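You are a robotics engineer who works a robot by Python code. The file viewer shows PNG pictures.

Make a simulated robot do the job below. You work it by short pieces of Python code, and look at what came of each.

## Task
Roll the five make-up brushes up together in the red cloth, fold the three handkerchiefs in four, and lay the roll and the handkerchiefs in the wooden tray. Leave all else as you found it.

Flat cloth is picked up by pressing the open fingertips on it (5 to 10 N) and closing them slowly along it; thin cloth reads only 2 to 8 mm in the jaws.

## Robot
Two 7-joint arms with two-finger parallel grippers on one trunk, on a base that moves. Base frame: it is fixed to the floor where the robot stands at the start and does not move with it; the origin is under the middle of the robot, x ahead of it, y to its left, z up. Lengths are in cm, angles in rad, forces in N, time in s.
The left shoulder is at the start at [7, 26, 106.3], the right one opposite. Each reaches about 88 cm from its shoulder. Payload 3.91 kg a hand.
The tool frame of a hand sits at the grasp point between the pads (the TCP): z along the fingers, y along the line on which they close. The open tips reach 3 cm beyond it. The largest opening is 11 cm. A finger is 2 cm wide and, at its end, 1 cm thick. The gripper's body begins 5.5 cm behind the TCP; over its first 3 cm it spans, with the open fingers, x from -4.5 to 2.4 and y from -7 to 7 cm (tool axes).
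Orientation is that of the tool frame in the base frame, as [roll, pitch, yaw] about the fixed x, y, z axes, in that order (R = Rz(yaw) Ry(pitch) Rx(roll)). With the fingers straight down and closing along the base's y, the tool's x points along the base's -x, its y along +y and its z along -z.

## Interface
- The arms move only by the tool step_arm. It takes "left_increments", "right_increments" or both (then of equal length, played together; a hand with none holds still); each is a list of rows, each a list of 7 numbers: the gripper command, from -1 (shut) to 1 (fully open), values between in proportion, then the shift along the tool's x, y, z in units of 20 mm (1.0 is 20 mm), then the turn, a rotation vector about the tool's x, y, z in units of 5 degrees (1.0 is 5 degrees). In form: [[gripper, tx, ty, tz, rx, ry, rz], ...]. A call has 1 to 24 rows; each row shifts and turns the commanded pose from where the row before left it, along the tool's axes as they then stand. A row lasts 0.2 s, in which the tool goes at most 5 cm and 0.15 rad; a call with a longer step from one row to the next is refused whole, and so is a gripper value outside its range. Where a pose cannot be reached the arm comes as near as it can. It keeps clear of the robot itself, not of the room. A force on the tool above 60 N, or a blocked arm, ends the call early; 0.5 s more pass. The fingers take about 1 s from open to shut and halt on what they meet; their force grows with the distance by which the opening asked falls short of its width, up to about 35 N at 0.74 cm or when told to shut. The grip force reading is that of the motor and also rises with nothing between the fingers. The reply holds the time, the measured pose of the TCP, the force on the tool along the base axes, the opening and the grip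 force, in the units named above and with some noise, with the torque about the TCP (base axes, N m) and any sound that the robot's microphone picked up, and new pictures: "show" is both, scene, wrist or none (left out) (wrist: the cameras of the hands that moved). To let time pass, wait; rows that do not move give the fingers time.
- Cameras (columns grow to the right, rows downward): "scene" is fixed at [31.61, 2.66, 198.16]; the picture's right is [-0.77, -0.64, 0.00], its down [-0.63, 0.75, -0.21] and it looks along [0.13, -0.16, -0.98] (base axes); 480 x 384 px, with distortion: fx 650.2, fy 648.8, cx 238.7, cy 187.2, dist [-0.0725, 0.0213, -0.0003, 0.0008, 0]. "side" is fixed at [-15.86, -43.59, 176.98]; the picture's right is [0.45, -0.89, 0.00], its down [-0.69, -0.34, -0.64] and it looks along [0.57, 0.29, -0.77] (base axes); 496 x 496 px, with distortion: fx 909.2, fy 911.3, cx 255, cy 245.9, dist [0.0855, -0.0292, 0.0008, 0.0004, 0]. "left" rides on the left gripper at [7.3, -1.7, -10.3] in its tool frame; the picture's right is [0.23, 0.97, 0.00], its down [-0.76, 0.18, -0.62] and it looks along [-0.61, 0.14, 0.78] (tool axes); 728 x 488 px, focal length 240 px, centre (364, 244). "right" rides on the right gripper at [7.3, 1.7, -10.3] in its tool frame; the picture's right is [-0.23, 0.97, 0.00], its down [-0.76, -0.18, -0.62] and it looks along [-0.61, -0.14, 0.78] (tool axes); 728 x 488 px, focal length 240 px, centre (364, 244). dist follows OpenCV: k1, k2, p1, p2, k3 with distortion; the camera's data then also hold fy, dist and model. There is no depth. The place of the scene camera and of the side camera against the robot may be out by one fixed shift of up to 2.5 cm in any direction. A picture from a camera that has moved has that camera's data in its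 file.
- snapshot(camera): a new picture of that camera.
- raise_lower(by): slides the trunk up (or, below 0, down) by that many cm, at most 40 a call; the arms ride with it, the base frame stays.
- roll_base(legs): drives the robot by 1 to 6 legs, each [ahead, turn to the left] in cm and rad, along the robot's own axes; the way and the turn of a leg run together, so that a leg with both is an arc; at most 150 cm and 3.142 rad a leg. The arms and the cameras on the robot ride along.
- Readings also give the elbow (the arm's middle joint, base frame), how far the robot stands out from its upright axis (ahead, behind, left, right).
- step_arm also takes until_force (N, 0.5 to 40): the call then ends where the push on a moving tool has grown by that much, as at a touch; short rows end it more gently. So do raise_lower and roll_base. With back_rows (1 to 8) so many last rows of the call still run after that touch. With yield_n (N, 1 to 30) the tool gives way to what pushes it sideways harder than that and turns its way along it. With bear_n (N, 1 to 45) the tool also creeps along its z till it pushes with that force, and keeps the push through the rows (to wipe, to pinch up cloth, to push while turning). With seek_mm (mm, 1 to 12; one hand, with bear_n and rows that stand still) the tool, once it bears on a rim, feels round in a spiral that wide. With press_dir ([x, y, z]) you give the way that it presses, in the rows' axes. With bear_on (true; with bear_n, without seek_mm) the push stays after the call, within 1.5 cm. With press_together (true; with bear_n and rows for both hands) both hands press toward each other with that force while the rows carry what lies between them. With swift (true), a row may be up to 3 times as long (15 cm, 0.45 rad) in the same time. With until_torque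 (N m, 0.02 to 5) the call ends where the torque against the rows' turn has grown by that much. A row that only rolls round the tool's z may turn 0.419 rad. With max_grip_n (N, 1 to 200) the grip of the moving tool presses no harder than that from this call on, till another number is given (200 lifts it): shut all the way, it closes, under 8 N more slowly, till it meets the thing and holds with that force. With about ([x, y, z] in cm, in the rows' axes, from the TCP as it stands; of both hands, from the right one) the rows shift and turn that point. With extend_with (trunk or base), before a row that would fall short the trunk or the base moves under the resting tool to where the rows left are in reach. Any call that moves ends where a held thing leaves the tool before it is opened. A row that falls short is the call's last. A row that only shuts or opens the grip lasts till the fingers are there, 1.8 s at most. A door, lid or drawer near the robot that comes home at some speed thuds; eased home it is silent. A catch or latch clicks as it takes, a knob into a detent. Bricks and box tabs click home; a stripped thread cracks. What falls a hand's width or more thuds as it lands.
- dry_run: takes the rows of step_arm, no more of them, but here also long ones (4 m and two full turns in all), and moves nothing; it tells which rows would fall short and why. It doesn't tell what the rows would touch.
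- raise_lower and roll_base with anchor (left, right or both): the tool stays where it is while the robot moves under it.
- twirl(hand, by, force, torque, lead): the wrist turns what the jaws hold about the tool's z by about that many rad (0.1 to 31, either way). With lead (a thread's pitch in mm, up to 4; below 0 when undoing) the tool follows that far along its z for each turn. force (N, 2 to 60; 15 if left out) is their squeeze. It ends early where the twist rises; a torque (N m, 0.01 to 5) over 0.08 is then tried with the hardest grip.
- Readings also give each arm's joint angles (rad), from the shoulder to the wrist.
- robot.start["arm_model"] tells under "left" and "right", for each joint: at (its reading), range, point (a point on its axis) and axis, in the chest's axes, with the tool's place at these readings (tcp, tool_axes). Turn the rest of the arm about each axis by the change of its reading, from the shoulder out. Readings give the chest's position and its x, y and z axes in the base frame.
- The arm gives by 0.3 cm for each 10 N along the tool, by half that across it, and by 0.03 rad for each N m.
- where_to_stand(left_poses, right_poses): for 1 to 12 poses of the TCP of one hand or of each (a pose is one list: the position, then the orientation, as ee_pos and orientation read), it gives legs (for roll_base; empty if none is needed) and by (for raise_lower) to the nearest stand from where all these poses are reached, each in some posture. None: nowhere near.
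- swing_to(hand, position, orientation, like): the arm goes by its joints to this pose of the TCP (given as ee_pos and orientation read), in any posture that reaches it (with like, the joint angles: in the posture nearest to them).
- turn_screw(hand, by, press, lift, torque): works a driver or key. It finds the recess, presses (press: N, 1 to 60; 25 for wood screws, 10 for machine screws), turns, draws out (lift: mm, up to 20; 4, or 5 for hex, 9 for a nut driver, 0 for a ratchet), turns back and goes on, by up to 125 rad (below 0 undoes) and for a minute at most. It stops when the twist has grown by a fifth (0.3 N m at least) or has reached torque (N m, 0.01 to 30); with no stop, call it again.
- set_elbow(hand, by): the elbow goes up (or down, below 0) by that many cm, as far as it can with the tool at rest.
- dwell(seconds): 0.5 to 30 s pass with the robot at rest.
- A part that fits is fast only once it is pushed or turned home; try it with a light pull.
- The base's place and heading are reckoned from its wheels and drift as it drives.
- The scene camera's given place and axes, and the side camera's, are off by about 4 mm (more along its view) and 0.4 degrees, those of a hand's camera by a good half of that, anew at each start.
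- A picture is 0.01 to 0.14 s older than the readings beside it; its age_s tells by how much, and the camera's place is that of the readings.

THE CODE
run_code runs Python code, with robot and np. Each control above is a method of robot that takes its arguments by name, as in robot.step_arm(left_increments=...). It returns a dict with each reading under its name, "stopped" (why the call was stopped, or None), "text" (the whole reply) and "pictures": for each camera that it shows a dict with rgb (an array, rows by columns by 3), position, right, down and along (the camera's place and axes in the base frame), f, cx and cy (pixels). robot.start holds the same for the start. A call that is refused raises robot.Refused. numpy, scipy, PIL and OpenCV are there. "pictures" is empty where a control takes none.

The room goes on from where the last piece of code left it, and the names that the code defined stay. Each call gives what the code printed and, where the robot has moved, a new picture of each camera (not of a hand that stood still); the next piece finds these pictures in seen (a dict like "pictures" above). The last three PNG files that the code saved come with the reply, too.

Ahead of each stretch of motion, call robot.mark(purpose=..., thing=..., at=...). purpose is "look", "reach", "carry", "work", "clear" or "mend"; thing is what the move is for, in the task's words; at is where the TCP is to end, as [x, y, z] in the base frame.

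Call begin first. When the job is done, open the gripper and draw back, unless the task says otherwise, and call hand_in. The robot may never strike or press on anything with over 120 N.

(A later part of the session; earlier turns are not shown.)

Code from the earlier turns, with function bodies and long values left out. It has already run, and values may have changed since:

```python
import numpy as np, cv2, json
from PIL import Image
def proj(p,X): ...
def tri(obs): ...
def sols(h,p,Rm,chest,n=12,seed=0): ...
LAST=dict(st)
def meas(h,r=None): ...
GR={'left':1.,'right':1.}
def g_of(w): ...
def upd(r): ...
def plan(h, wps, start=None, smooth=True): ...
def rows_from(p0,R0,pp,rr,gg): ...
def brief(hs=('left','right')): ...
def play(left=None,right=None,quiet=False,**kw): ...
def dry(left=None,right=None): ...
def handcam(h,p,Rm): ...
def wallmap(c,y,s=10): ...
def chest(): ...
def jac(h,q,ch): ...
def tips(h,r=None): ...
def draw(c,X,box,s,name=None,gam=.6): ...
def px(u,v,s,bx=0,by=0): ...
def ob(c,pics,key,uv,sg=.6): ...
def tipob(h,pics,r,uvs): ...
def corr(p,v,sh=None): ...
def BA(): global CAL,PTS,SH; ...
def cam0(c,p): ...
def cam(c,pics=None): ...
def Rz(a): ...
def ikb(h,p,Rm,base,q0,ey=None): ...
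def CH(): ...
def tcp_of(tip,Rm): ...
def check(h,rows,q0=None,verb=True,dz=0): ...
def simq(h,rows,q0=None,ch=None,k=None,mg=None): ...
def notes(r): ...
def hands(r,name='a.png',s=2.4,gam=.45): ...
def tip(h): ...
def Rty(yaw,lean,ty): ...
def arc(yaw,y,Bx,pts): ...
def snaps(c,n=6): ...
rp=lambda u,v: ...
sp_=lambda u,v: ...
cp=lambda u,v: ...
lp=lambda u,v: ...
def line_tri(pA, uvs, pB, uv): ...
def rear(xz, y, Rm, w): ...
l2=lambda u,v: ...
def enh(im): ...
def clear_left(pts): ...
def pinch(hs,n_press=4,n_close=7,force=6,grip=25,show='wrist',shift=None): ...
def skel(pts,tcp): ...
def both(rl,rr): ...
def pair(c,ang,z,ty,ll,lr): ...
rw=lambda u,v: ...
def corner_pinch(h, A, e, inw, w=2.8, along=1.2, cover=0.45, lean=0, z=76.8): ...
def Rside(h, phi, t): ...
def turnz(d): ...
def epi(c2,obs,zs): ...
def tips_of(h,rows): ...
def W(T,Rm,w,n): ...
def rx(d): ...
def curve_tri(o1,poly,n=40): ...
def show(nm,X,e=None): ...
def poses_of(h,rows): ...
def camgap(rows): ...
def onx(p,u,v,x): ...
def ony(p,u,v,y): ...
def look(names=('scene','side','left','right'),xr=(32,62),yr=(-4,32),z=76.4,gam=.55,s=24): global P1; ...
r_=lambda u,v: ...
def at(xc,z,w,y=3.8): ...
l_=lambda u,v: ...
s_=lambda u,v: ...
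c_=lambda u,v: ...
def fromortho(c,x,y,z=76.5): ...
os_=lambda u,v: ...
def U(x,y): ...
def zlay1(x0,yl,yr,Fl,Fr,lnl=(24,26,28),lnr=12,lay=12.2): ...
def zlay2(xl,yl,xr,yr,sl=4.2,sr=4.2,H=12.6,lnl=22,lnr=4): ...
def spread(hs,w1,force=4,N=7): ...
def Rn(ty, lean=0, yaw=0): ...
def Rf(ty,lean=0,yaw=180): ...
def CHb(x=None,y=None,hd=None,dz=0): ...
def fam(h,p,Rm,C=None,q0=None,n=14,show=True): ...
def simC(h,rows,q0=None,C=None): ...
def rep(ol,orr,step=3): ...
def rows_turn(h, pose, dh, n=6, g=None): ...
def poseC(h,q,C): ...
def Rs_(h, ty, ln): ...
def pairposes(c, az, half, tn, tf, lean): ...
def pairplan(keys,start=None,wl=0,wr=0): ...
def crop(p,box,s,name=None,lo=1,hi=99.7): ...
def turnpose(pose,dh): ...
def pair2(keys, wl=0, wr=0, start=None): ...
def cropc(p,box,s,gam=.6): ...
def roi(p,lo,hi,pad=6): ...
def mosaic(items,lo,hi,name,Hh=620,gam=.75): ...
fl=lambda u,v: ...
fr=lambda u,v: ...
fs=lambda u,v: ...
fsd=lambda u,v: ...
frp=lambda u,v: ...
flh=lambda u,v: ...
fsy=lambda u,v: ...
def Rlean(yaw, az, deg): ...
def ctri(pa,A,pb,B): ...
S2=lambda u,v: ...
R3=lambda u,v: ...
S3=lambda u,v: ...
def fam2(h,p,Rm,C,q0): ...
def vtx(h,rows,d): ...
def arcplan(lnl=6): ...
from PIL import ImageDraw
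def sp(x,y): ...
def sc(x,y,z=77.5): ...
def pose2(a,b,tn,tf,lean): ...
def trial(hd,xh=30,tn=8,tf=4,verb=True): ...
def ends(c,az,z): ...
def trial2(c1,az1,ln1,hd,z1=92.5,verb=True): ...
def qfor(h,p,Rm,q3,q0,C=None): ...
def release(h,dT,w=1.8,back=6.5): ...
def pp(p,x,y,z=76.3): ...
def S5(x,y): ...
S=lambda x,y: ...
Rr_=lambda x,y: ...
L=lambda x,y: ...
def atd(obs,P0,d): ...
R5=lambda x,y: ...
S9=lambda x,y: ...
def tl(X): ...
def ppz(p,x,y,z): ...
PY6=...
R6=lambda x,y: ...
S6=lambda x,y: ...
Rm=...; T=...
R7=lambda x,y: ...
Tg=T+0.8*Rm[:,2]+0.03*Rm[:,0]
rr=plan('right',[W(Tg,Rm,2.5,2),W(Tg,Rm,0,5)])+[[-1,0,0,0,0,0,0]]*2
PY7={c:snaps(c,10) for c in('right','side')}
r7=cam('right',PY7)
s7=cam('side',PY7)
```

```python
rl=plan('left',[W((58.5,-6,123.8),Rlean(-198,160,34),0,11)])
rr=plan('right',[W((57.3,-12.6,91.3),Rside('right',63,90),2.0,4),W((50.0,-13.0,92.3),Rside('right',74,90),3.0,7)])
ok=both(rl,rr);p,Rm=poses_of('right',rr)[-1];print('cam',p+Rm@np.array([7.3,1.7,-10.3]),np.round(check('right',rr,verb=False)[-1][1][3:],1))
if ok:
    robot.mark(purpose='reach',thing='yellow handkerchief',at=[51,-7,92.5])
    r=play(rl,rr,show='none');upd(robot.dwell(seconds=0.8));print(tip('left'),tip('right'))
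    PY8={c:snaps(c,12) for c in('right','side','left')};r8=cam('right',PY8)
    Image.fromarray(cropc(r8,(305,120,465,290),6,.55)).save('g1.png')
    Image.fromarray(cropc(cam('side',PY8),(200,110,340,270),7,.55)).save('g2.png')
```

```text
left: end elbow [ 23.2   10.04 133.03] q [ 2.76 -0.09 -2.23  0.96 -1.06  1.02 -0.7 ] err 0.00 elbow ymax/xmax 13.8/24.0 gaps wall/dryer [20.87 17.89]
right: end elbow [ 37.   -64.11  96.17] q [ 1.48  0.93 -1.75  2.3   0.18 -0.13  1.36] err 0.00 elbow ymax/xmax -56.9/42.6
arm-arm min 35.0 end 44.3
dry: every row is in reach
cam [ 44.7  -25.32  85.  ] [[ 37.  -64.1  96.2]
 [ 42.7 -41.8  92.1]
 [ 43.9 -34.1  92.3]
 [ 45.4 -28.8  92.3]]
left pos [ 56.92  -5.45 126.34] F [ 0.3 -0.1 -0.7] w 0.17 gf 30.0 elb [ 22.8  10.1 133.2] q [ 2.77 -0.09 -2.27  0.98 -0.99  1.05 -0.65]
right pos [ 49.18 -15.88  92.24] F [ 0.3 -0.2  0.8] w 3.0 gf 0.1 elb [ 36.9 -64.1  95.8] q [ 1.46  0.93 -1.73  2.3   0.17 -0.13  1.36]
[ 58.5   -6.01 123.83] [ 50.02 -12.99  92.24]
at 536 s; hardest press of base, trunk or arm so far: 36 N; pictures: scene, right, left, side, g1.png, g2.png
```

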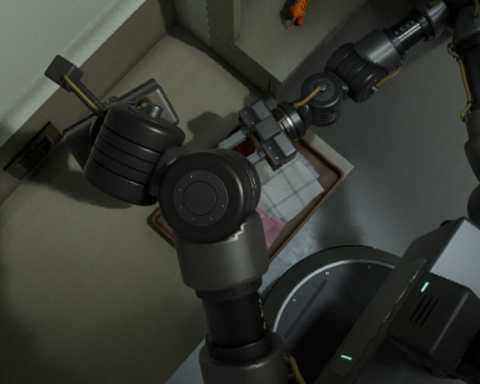

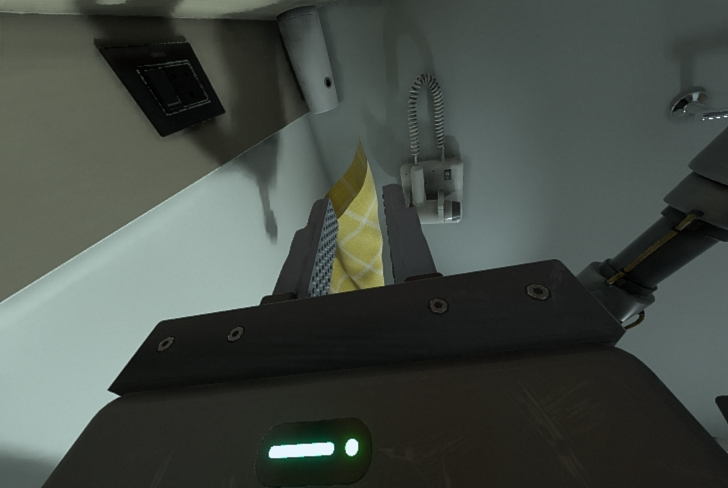

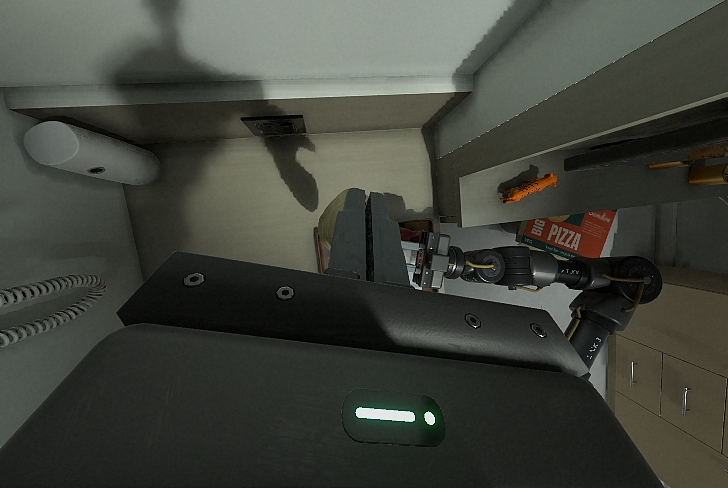

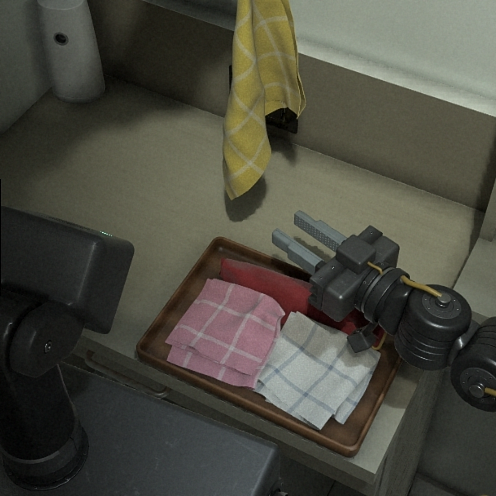

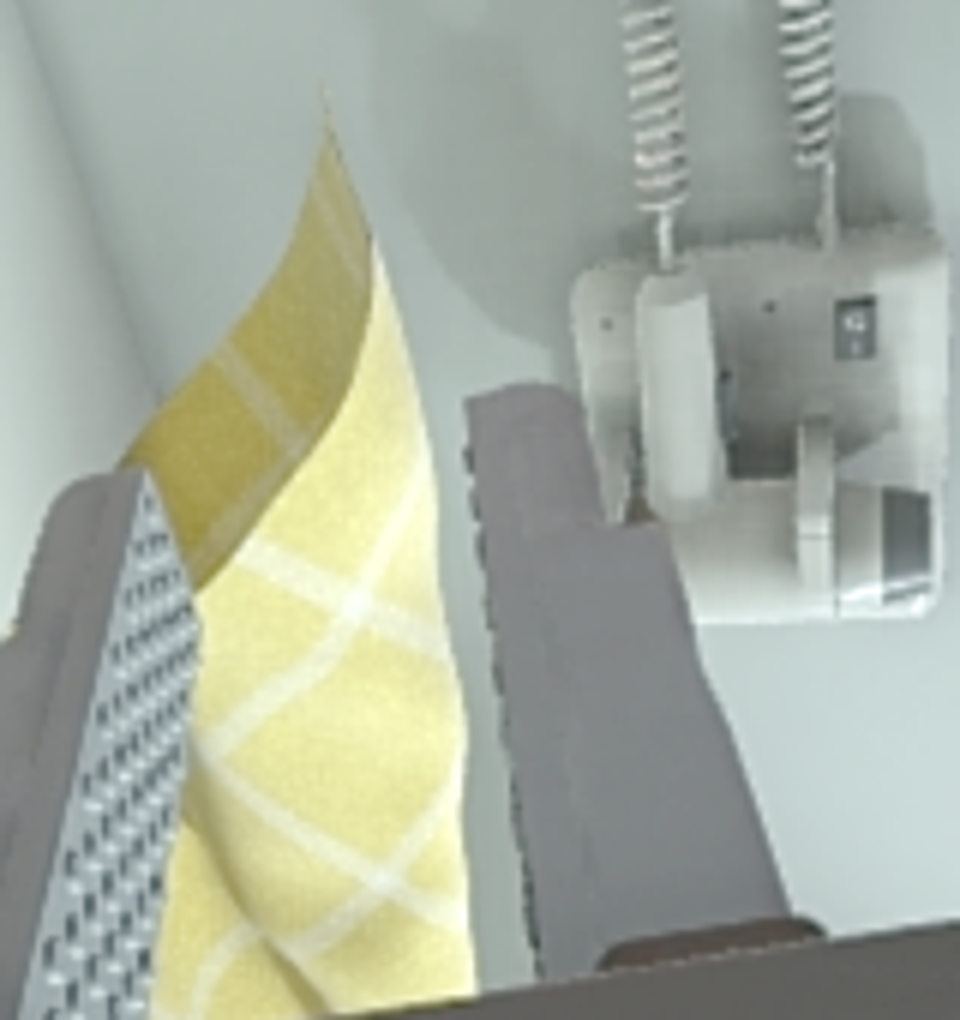

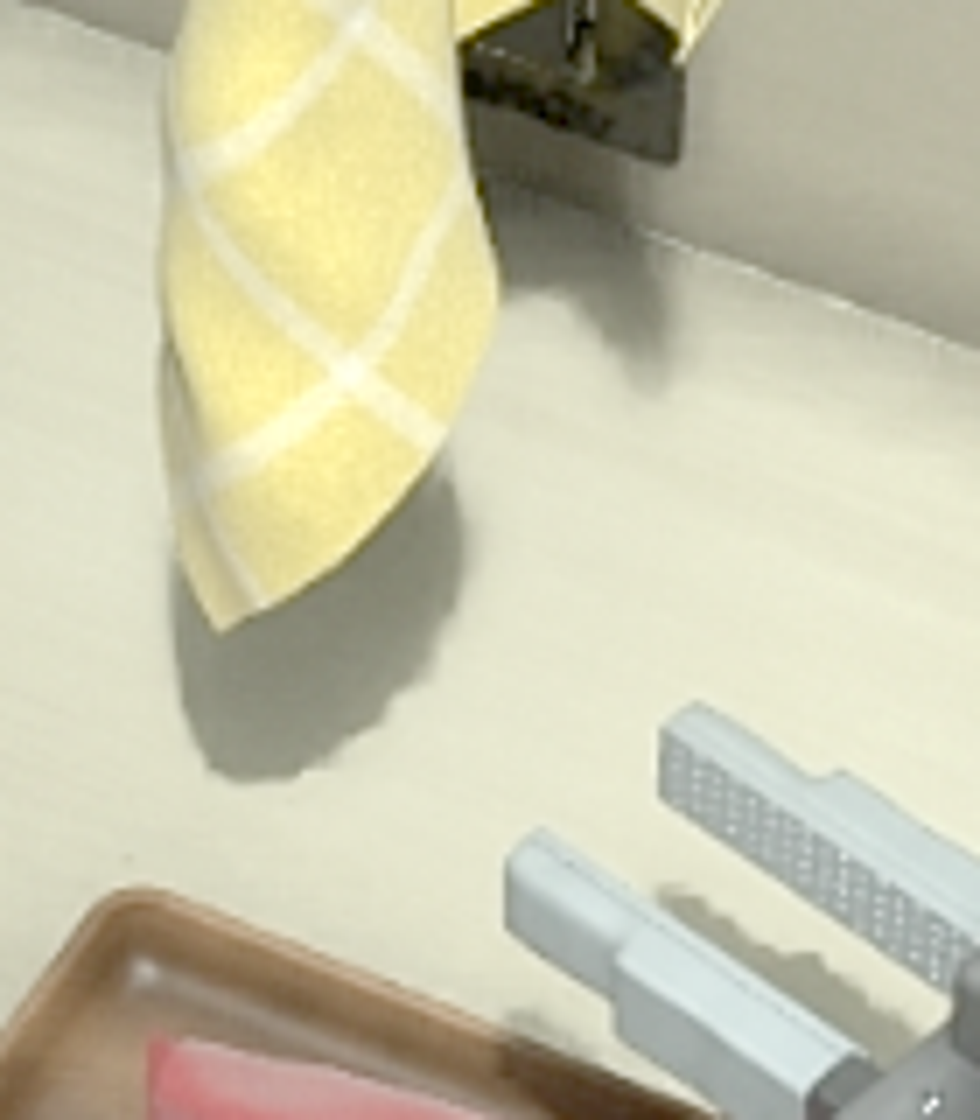

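```python
s8=cam('side',PY8);p,Rm=meas('right');T=tip('right')
R8=lambda x,y:(r8,305+x/6-.5,120+y/6-.5);S8=lambda x,y:(s8,200+x/7-.5-2.5,110+y/7-.5+1.1)
X=tri([S8(222,633),R8(323,78)]);print(X,tl(X[0]));D=X[0]
for nm,a,b in(('near stripe',S8(262,608),R8(372,250)),('near stripe2',S8(438,440),R8(240,545)),('cross',S8(195,492),R8(420,470))):
    Y=tri([a,b]);print(nm,Y,tl(Y[0]))
print(curve_tri(S8(262,608),[R8(323,78),R8(372,240),R8(365,350)]))
```

```text
(array([52.38, -4.13, 90.37]), [0.04, 0.04]) [1.89 0.2  9.16]
near stripe (array([51.7 , -5.42, 92.39]), [0.11, 0.11]) [-0.13  0.5   7.74]
near stripe2 (array([53.96, -7.85, 95.7 ]), [0.08, 0.08]) [-3.45 -2.35  6.04]
cross (array([51.42, -4.86, 95.91]), [0.69, 0.69]) [-3.65  0.92  8.2 ]
(array([51.85, -5.25, 92.07]), np.float64(0.0))
at 536 s; hardest press of base, trunk or arm so far: 36 N; pictures: none, as the robot has not moved
```

```python
Rk=Rside('right',74,92);D2=D+[0,0,2.5]
Tg=D2+1.2*Rk[:,2]-0.25*Rk[:,0]
rl=plan('left',[W(tip('left')+[0,0,2.5],meas('left')[1],0,6)])
rr=plan('right',[W(Tg-4*Rk[:,2],Rk,3.0,6),W(Tg,Rk,2.8,5)])
if both(rl,rr):
    r=play(rl,rr,show='none');print(tip('left'),tip('right'))
    PY9={c:snaps(c,10) for c in('right','side')};r9=cam('right',PY9);s9=cam('side',PY9);p,Rm=meas('right');T=tip('right')
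    box=(305,130,425,290);sc_=7
    im=Image.fromarray(cropc(r9,box,sc_,.55));d=ImageDraw.Draw(im)
    def mk(P,col,t=''):
        u,v=np.ravel(proj(r9,P))[:2];x=(u+.5-box[0])*sc_;y=(v+.5-box[1])*sc_;d.ellipse([x-3,y-3,x+3,y+3],fill=col);d.text((x+4,y),t,fill=col)
    for sx in(-1,1):
        for dz in(0,-1,-2): mk(T+Rm[:,0]*sx+Rm[:,2]*dz,'blue')
    mk(D2,'red','D');im.save('g1.png')
    Image.fromarray(cropc(s9,(205,140,295,230),11,.55)).save('g2.png')
```

```text
left: end elbow [ 23.32   7.01 132.38] q [ 2.76 -0.18 -2.38  0.78 -1.06  1.21 -0.77] err 0.00 elbow ymax/xmax 9.7/23.3 gaps wall/dryer [22.32 21.52]
right: end elbow [ 43.71 -54.86  94.86] q [ 1.45  0.63 -1.69  2.13  0.2  -0.26  1.37] err 0.00 elbow ymax/xmax -54.9/43.7
arm-arm min 42.7 end 42.7
dry: every row is in reach
left pos [ 56.9   -5.46 128.78] F [ 0.4  0.  -0.5] w 0.17 gf 30.8 elb [ 22.7   7.8 132.9] q [ 2.78 -0.15 -2.39  0.84 -0.95  1.2  -0.67]
right pos [51.82 -5.85 93.08] F [ 0.  -0.5  0.6] w 3.0 gf 0.0 elb [ 43.8 -54.8  95.2] q [ 1.47  0.63 -1.71  2.13  0.21 -0.26  1.38]
[ 58.47  -6.03 126.29] [52.65 -2.97 93.18]
at 538 s; hardest press of base, trunk or arm so far: 36 N; pictures: scene, right, left, side, g1.png, g2.png
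```

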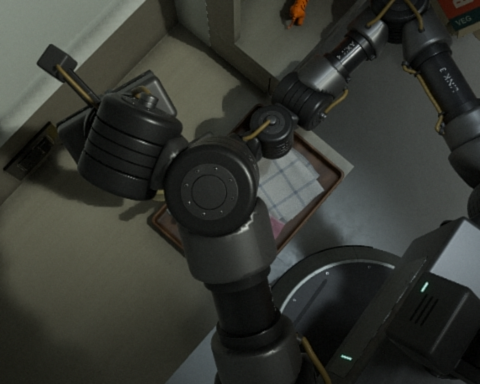

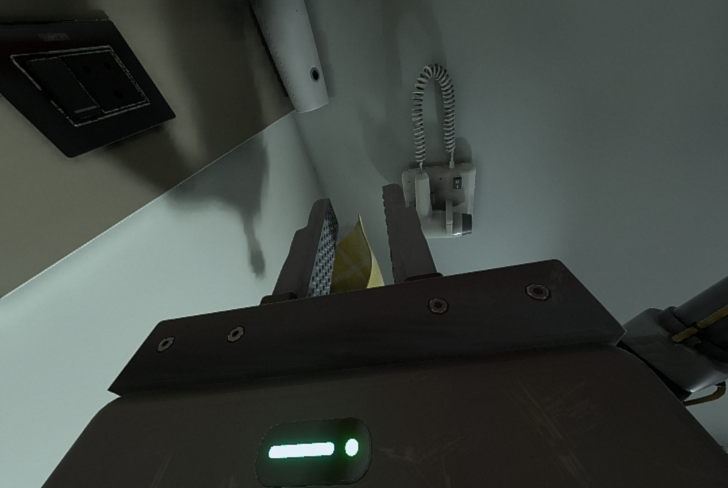

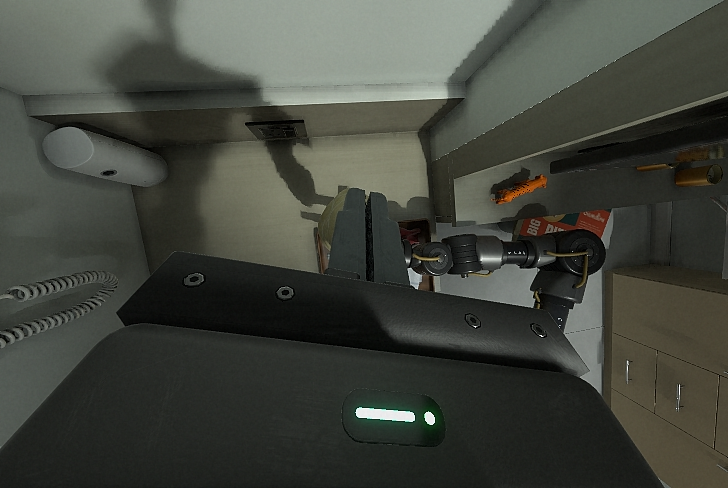

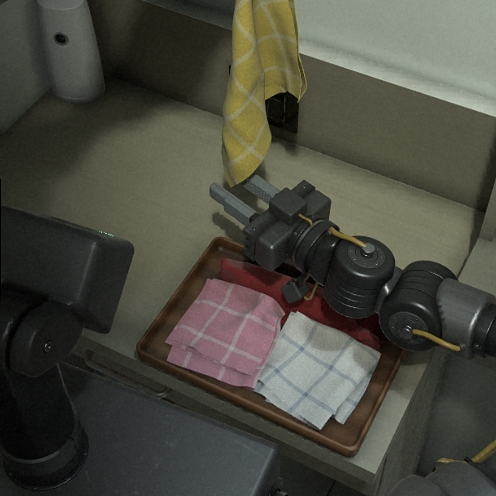

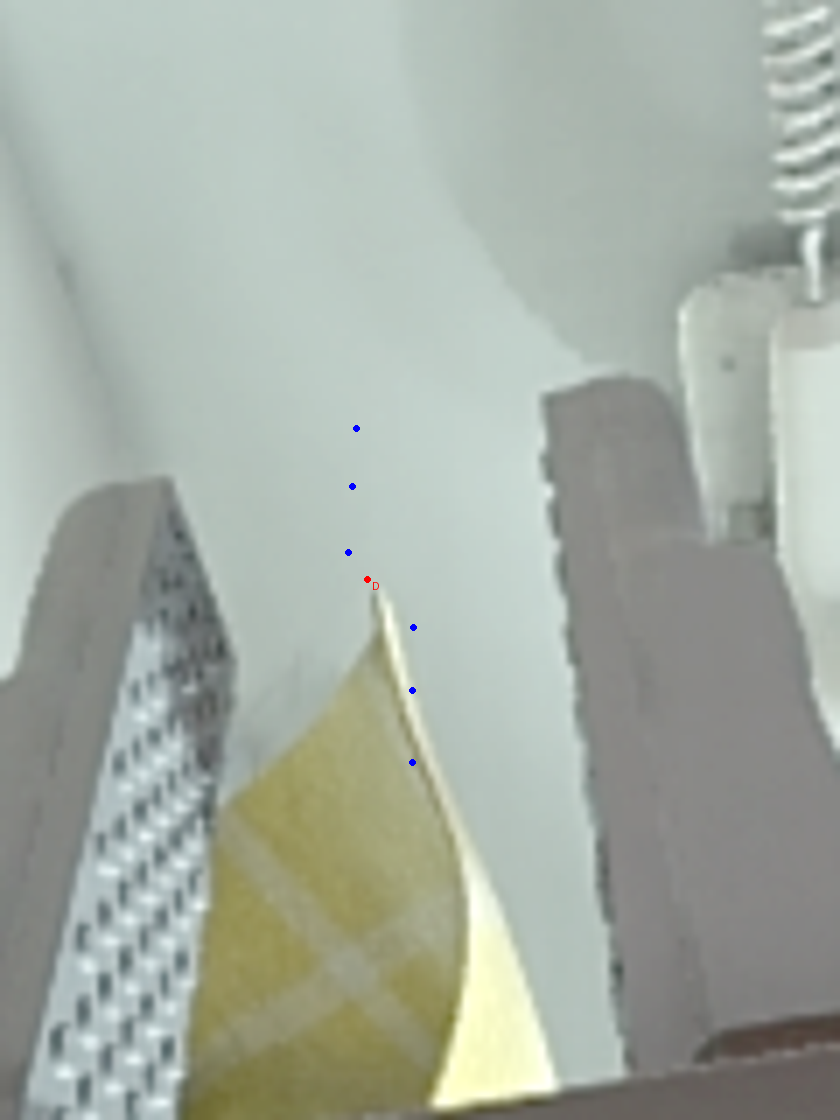

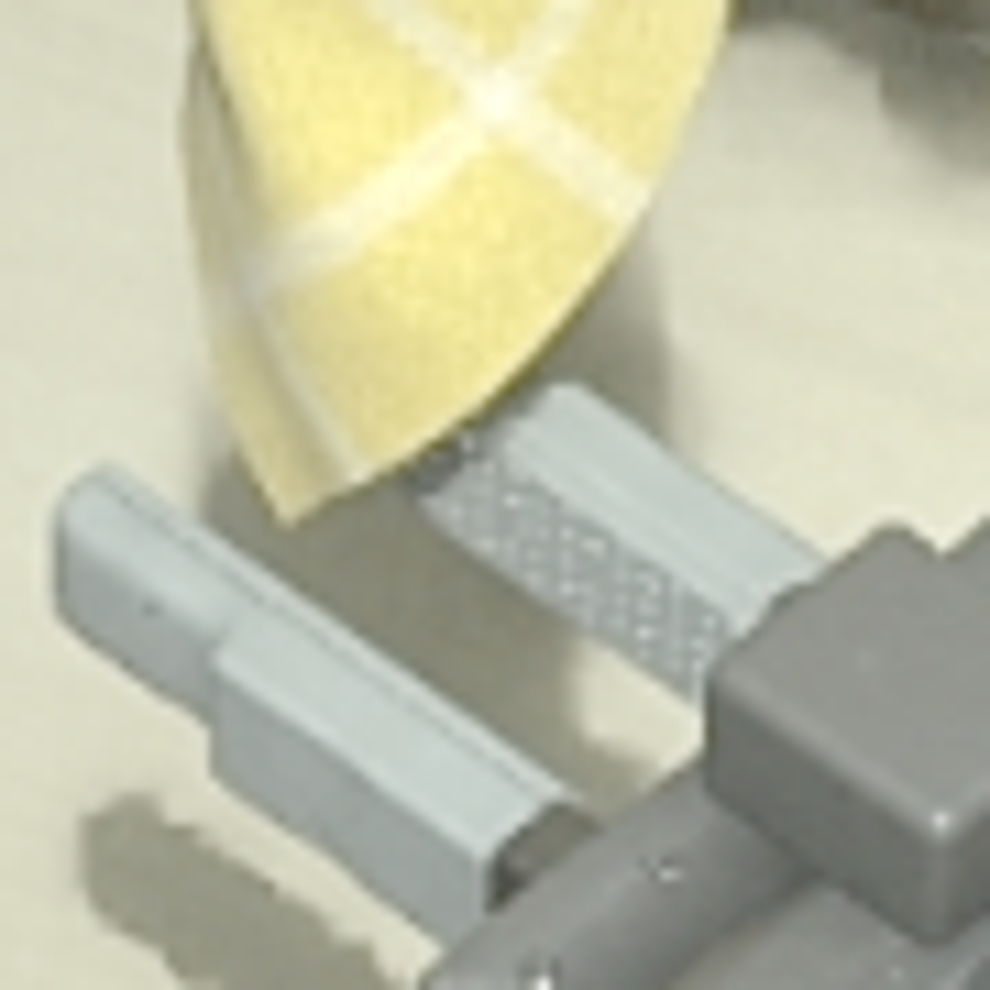

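```python
Tg=T-0.25*Rm[:,0]+0.15*Rm[:,1]
rr=plan('right',[W(Tg,Rm,0,6)])+[[-1,0,0,0,0,0,0]]*2
r=play(None,rr,max_grip_n=30,show='none');print(tip('right'))
PY9={c:snaps(c,8) for c in('right','side')};r9=cam('right',PY9);s9=cam('side',PY9)
Image.fromarray(cropc(s9,(205,140,295,230),9,.55)).save('g2.png')
```

```text
right pos [51.72 -5.81 93.3 ] F [ 0.1 -0.4  0.7] w 0.17 gf 32.8 elb [ 43.8 -54.8  95.3] q [ 1.47  0.63 -1.71  2.14  0.2  -0.27  1.38]
[52.55 -2.93 93.4 ]
at 540 s; hardest press of base, trunk or arm so far: 36 N; pictures: scene, right, side, g2.png
```

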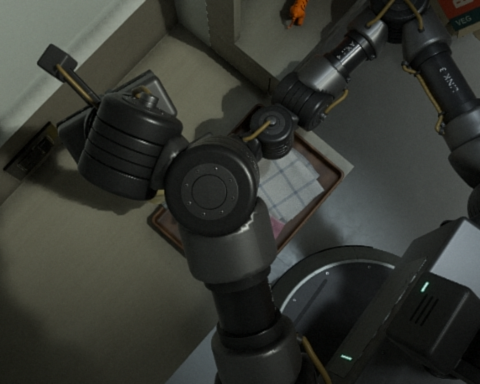

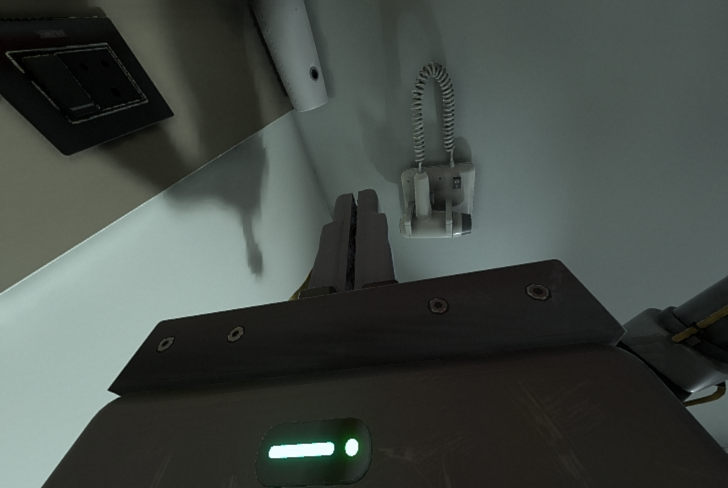

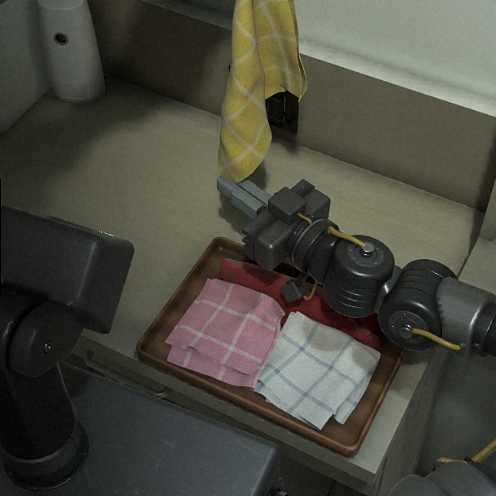

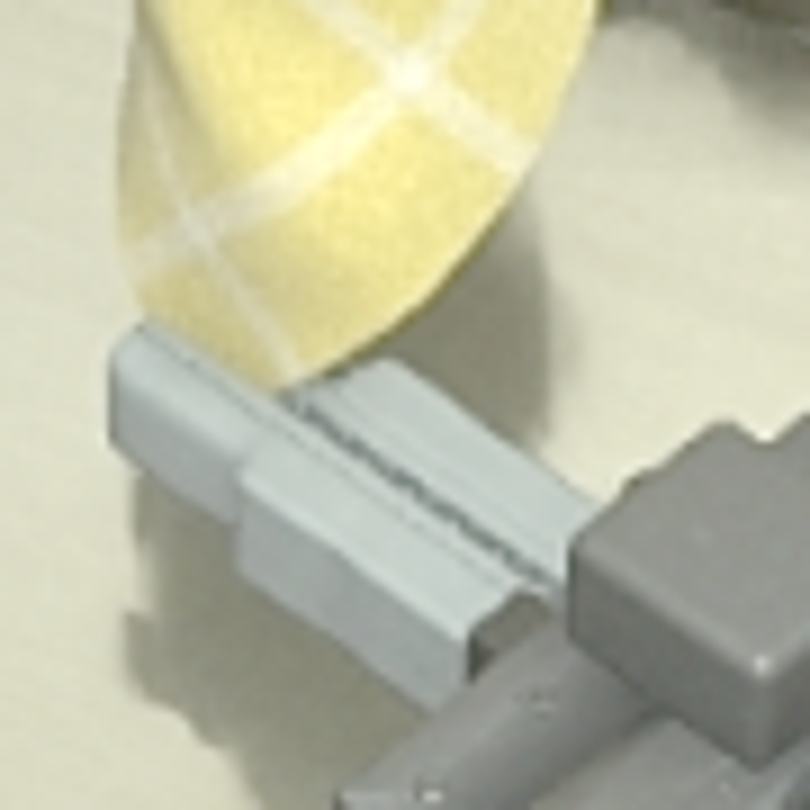

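```python
import inspect
print(tip('left'),tip('right'))
print(GR)
print(LAST.keys())
```

```text
[ 58.47  -6.03 126.29] [52.55 -2.93 93.4 ]
{'left': -1.0, 'right': -1}
dict_keys(['stopped', 'text', 'clock', 'left_ee_pos', 'left_orientation', 'left_force', 'left_wrist_torque', 'left_width', 'left_finger_force', 'left_joint angles', 'left_elbow', 'right_ee_pos', 'right_orientation', 'right_force', 'right_wrist_torque', 'right_width', 'right_finger_force', 'right_joint angles', 'right_elbow', 'trunk travel left (down, up)', 'robot x, y, heading', 'stands out', 'chest position', 'chest axes', 'pictures', 'arm_model', "right joints allow a turn about the tool's z of", "left joints allow a turn about the tool's z of", 'left_mean force', 'right_mean force', 'stopped in row 8 (right hand)', 'the left forearm leant on something, up to 31 N', 'hardest press of base, trunk or arm so far', 'left hand out of reach, approached as far as the arm can', 'the left forearm leant on something, up to 41 N', 'stops so far', 'stopped (left hand)', 'stopped in row 13 (right hand)', 'stopped in row 10 (right hand)', 'stopped in row 6 (right hand)', 'the right forearm leant on something, up to 9 N'])
at 540 s; hardest press of base, trunk or arm so far: 36 N; pictures: none, as the robot has not moved
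```

```python
from PIL import Image
P={}
for c in ['scene','side','left','right']:
    P[c]=snaps(c,4)
print(type(P['scene']), P['scene'].keys() if isinstance(P['scene'],dict) else None)
a=Image.fromarray(np.uint8(P['scene']['rgb'])).resize((960,768))
b=Image.fromarray(np.uint8(P['side']['rgb'])).resize((768,768))
im=Image.new('RGB',(1728,768)); im.paste(a,(0,0)); im.paste(b,(960,0)); im.save('a.png')
Image.fromarray(np.uint8(P['left']['rgb'])).resize((1456,976)).save('b.png')
Image.fromarray(np.uint8(P['right']['rgb'])).resize((1456,976)).save('c.png')
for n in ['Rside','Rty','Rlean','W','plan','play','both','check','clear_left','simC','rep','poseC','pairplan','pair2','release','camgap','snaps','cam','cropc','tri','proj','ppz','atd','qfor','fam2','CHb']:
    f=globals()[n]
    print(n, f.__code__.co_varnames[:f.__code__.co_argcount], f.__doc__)
```

```text
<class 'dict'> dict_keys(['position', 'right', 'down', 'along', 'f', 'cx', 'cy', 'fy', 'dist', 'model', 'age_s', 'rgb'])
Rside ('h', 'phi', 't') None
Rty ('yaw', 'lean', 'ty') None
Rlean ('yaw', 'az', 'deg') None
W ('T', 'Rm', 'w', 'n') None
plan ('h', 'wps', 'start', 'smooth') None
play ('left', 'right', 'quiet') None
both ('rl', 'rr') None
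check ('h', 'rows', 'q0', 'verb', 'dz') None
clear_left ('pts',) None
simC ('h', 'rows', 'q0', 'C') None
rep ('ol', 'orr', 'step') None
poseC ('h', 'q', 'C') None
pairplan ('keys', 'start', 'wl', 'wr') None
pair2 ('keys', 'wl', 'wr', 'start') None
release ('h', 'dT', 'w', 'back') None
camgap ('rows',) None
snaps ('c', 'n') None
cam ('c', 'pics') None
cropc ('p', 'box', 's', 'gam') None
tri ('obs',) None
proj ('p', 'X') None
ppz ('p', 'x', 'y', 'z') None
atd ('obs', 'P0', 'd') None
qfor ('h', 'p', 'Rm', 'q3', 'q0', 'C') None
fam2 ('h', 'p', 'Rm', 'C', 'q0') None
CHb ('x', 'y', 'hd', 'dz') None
at 540 s; hardest press of base, trunk or arm so far: 36 N; pictures: a.png, b.png, c.png
```

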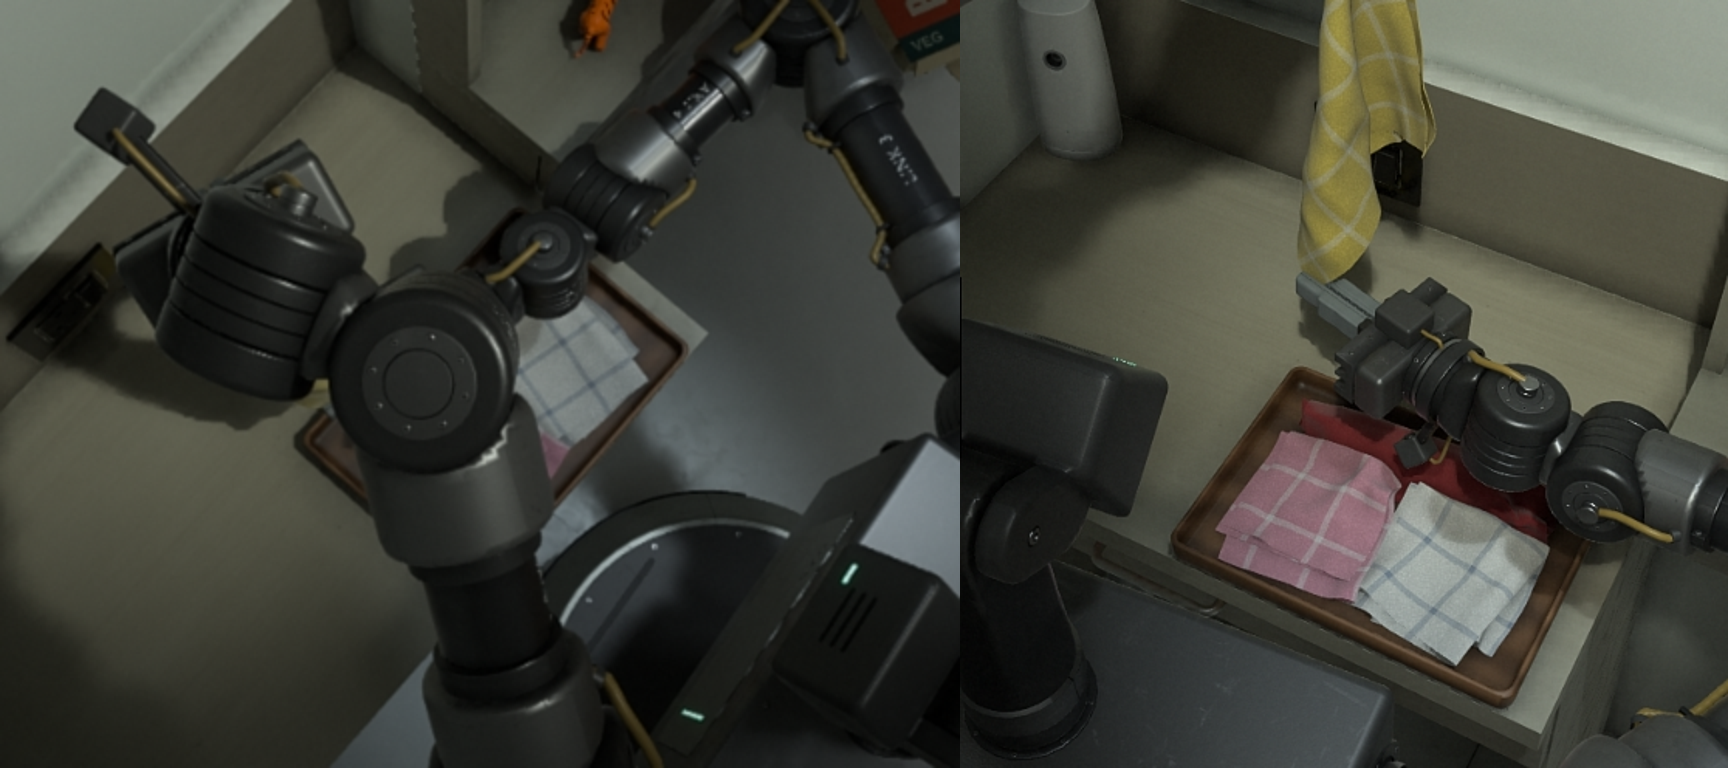

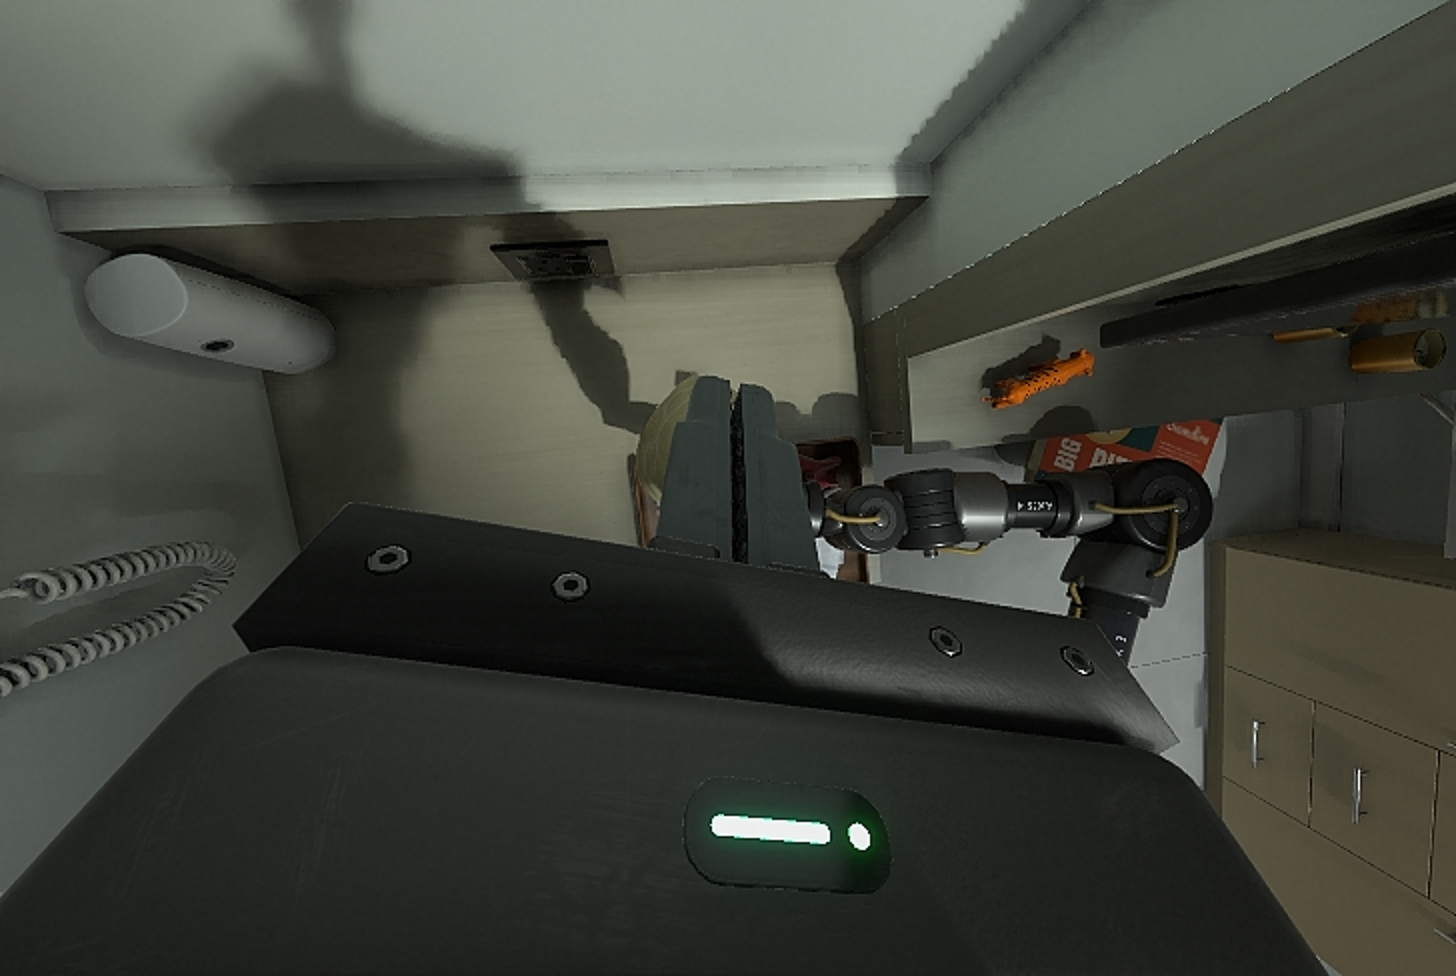

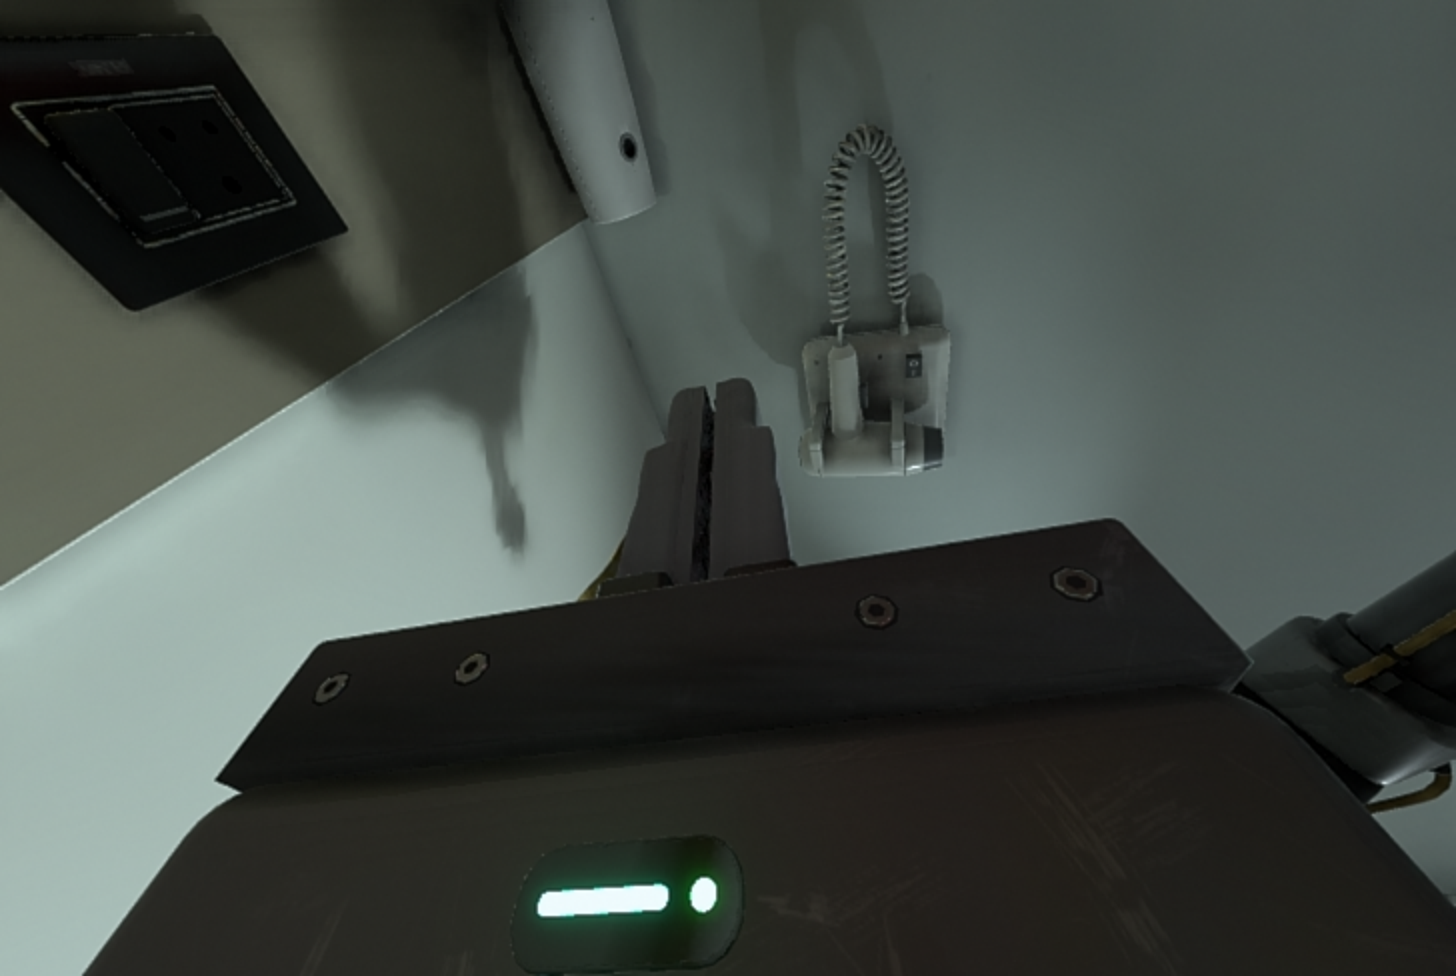

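```python
wl=[W([57,5,121],Rlean(-162,180,27),0,7),W([53,13.5,110],Rty(-112,12,-14),0,8)]
wr=[W([52,-6,100],Rside('right',80,58),0,7),W([51,-5.5,107.5],Rty(90,8,-6),0,8)]
wl2=[W([51,23.5,98],Rty(-95,18,-12),0,7)]
wr2=[W([51,-7.5,98],Rty(90,0,-3),0,7)]
wl3=[W([53,23.7,93],Rty(-95,18,-14),0,4),W([60,23.7,86.5],Rty(-95,16,-18),0,6),W([68,23.7,80],Rty(-95,14,-22),0,6)]
wr3=[W([53,-7.7,93],Rty(90,0,-5),0,4),W([60,-7.7,86.5],Rty(90,0,-10),0,6),W([68,-7.7,80],Rty(90,3,-16),0,6)]
rl=plan('left',wl+wl2+wl3); rr=plan('right',wr+wr2+wr3)
print(len(rl),len(rr))
ol=check('left',rl,verb=False); orr=check('right',rr,verb=False)
print(type(ol[0]),len(ol[0]))
print([round(clear_left(x[1])[1],1) for x in ol])
print(both(rl,rr))
for i in range(0,len(ol),3):
    print(i,np.round(ol[i][0],2),np.round(orr[i][0],2))
print(LAST["right joints allow a turn about the tool's z of"],LAST["left joints allow a turn about the tool's z of"])
print(LAST['left_elbow'],LAST['right_elbow'])
```

```text
38 38
<class 'tuple'> 3
[np.float64(23.5), np.float64(23.4), np.float64(22.9), np.float64(22.0), np.float64(20.9), np.float64(19.8), np.float64(19.0), np.float64(18.5), np.float64(17.9), np.float64(17.3), np.float64(16.7), np.float64(16.1), np.float64(15.4), np.float64(14.6), np.float64(13.8), np.float64(12.7), np.float64(11.6), np.float64(10.1), np.float64(8.6), np.float64(7.2), np.float64(6.5), np.float64(6.7), np.float64(6.3), np.float64(5.7), np.float64(5.0), np.float64(4.3), np.float64(3.5), np.float64(2.8), np.float64(1.8), np.float64(0.9), np.float64(-0.1), np.float64(-1.0), np.float64(-1.9), np.float64(-2.6), np.float64(-2.4), np.float64(-1.8), np.float64(-1.6), np.float64(-1.3)]
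left: end elbow [ 38.87  29.67 113.16] q [ 2.03  0.41 -2.21  1.45 -1.16  0.02  0.9 ] err 0.00 elbow ymax/xmax 30.7/38.9 gaps wall/dryer [ 4.25 -2.64]
right: end elbow [ 43.69 -26.92 113.94] q [ 2.04 -0.15 -2.26  1.16 -0.93  0.44  1.46] err 0.00 elbow ymax/xmax -26.5/43.9
arm-arm min 13.8 end 25.3
dry: every row is in reach
True
0 [ 2.78 -0.18 -2.42  0.81 -1.    1.22 -0.65] [ 1.55  0.63 -1.72  2.14  0.1  -0.27  1.48]
3 [ 2.77 -0.12 -2.39  0.88 -1.21  1.14 -0.6 ] [ 1.85  0.64 -1.73  2.12 -0.23 -0.12  1.81]
6 [ 2.76 -0.01 -2.31  1.02 -1.37  0.99 -0.45] [ 2.09  0.58 -1.73  2.   -0.48  0.18  1.99]
9 [ 2.75  0.05 -2.27  1.17 -1.43  0.89 -0.12] [ 2.32  0.39 -1.77  1.79 -0.72  0.5   1.98]
12 [ 2.73  0.11 -2.27  1.35 -1.44  0.84  0.26] [ 2.52  0.11 -1.92  1.48 -0.91  0.86  1.8 ]
15 [ 2.71  0.19 -2.29  1.53 -1.41  0.79  0.59] [ 2.64 -0.12 -2.14  1.28 -0.99  1.12  1.59]
18 [ 2.68  0.33 -2.31  1.74 -1.36  0.63  0.82] [ 2.59 -0.12 -2.13  1.37 -1.    1.04  1.62]
21 [ 2.62  0.41 -2.32  1.87 -1.34  0.5   1.01] [ 2.52 -0.12 -2.12  1.45 -1.    0.96  1.66]
24 [ 2.53  0.44 -2.31  1.91 -1.31  0.39  1.09] [ 2.45 -0.11 -2.12  1.51 -0.97  0.83  1.7 ]
27 [ 2.43  0.45 -2.3   1.88 -1.28  0.28  1.1 ] [ 2.38 -0.12 -2.16  1.5  -0.94  0.73  1.7 ]
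30 [ 2.31  0.45 -2.28  1.78 -1.25  0.18  1.06] [ 2.29 -0.15 -2.22  1.42 -0.93  0.66  1.65]
33 [ 2.18  0.43 -2.26  1.63 -1.21  0.1   1.  ] [ 2.18 -0.16 -2.26  1.3  -0.92  0.57  1.58]
36 [ 2.05  0.41 -2.22  1.46 -1.16  0.03  0.9 ] [ 2.05 -0.16 -2.27  1.16 -0.92  0.48  1.48]
[1.571, -4.363] [2.618, -1.222]
[22.7, 7.8, 132.9] [43.8, -54.8, 95.3]
at 540 s; hardest press of base, trunk or arm so far: 36 N; pictures: scene, side
```

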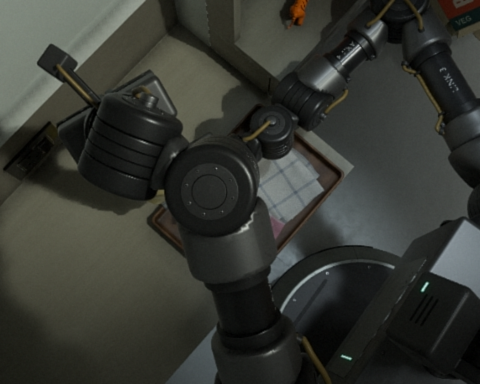

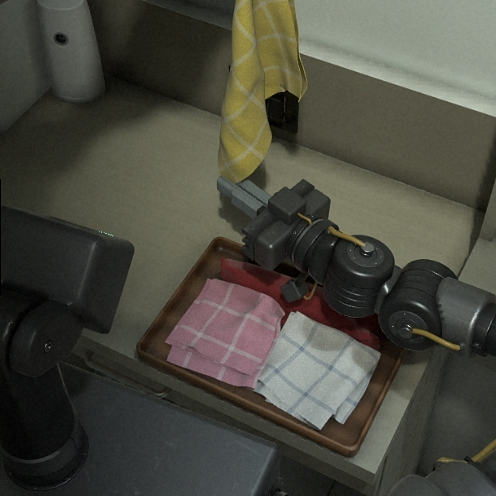

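```python
rl=plan('left',wl); rr=plan('right',wr)
ol=check('left',rl,verb=False)
ok=both(rl,rr) and min(clear_left(x[1])[1] for x in ol)>2
print(ok)
if ok:
    robot.mark(purpose='carry',thing='yellow handkerchief',at=[51,-5.5,110.4])
    play(rl,rr)
    print(tip('left'),tip('right'))
```

```text
left: end elbow [ 24.27  19.03 132.52] q [ 2.71  0.15 -2.3   1.44 -1.43  0.84  0.5 ] err 0.00 elbow ymax/xmax 20.0/24.3 gaps wall/dryer [14.94 13.67]
right: end elbow [ 29.41 -29.28 130.85] q [ 2.63 -0.11 -2.12  1.29 -0.99  1.1   1.6 ] err 0.00 elbow ymax/xmax -29.3/43.9
arm-arm min 13.8 end 13.8
dry: every row is in reach
True
left pos [ 52.34  12.89 112.87] F [ 0.9  0.6 -0.1] w 0.17 gf 30.9 elb [ 23.4  18.2 133.1] q [ 2.75  0.12 -2.37  1.46 -1.34  0.88  0.54]
right pos [ 50.61  -5.93 110.5 ] F [-0.4  0.  -0.4] w 0.17 gf 33.0 elb [ 29.3  -29.4  131.01] q [ 2.64 -0.1  -2.12  1.3  -0.98  1.1   1.61]
[ 53.05  13.52 110.02] [ 50.93  -5.51 107.55]
at 544 s; hardest press of base, trunk or arm so far: 36 N; pictures: scene, right, left, side
```

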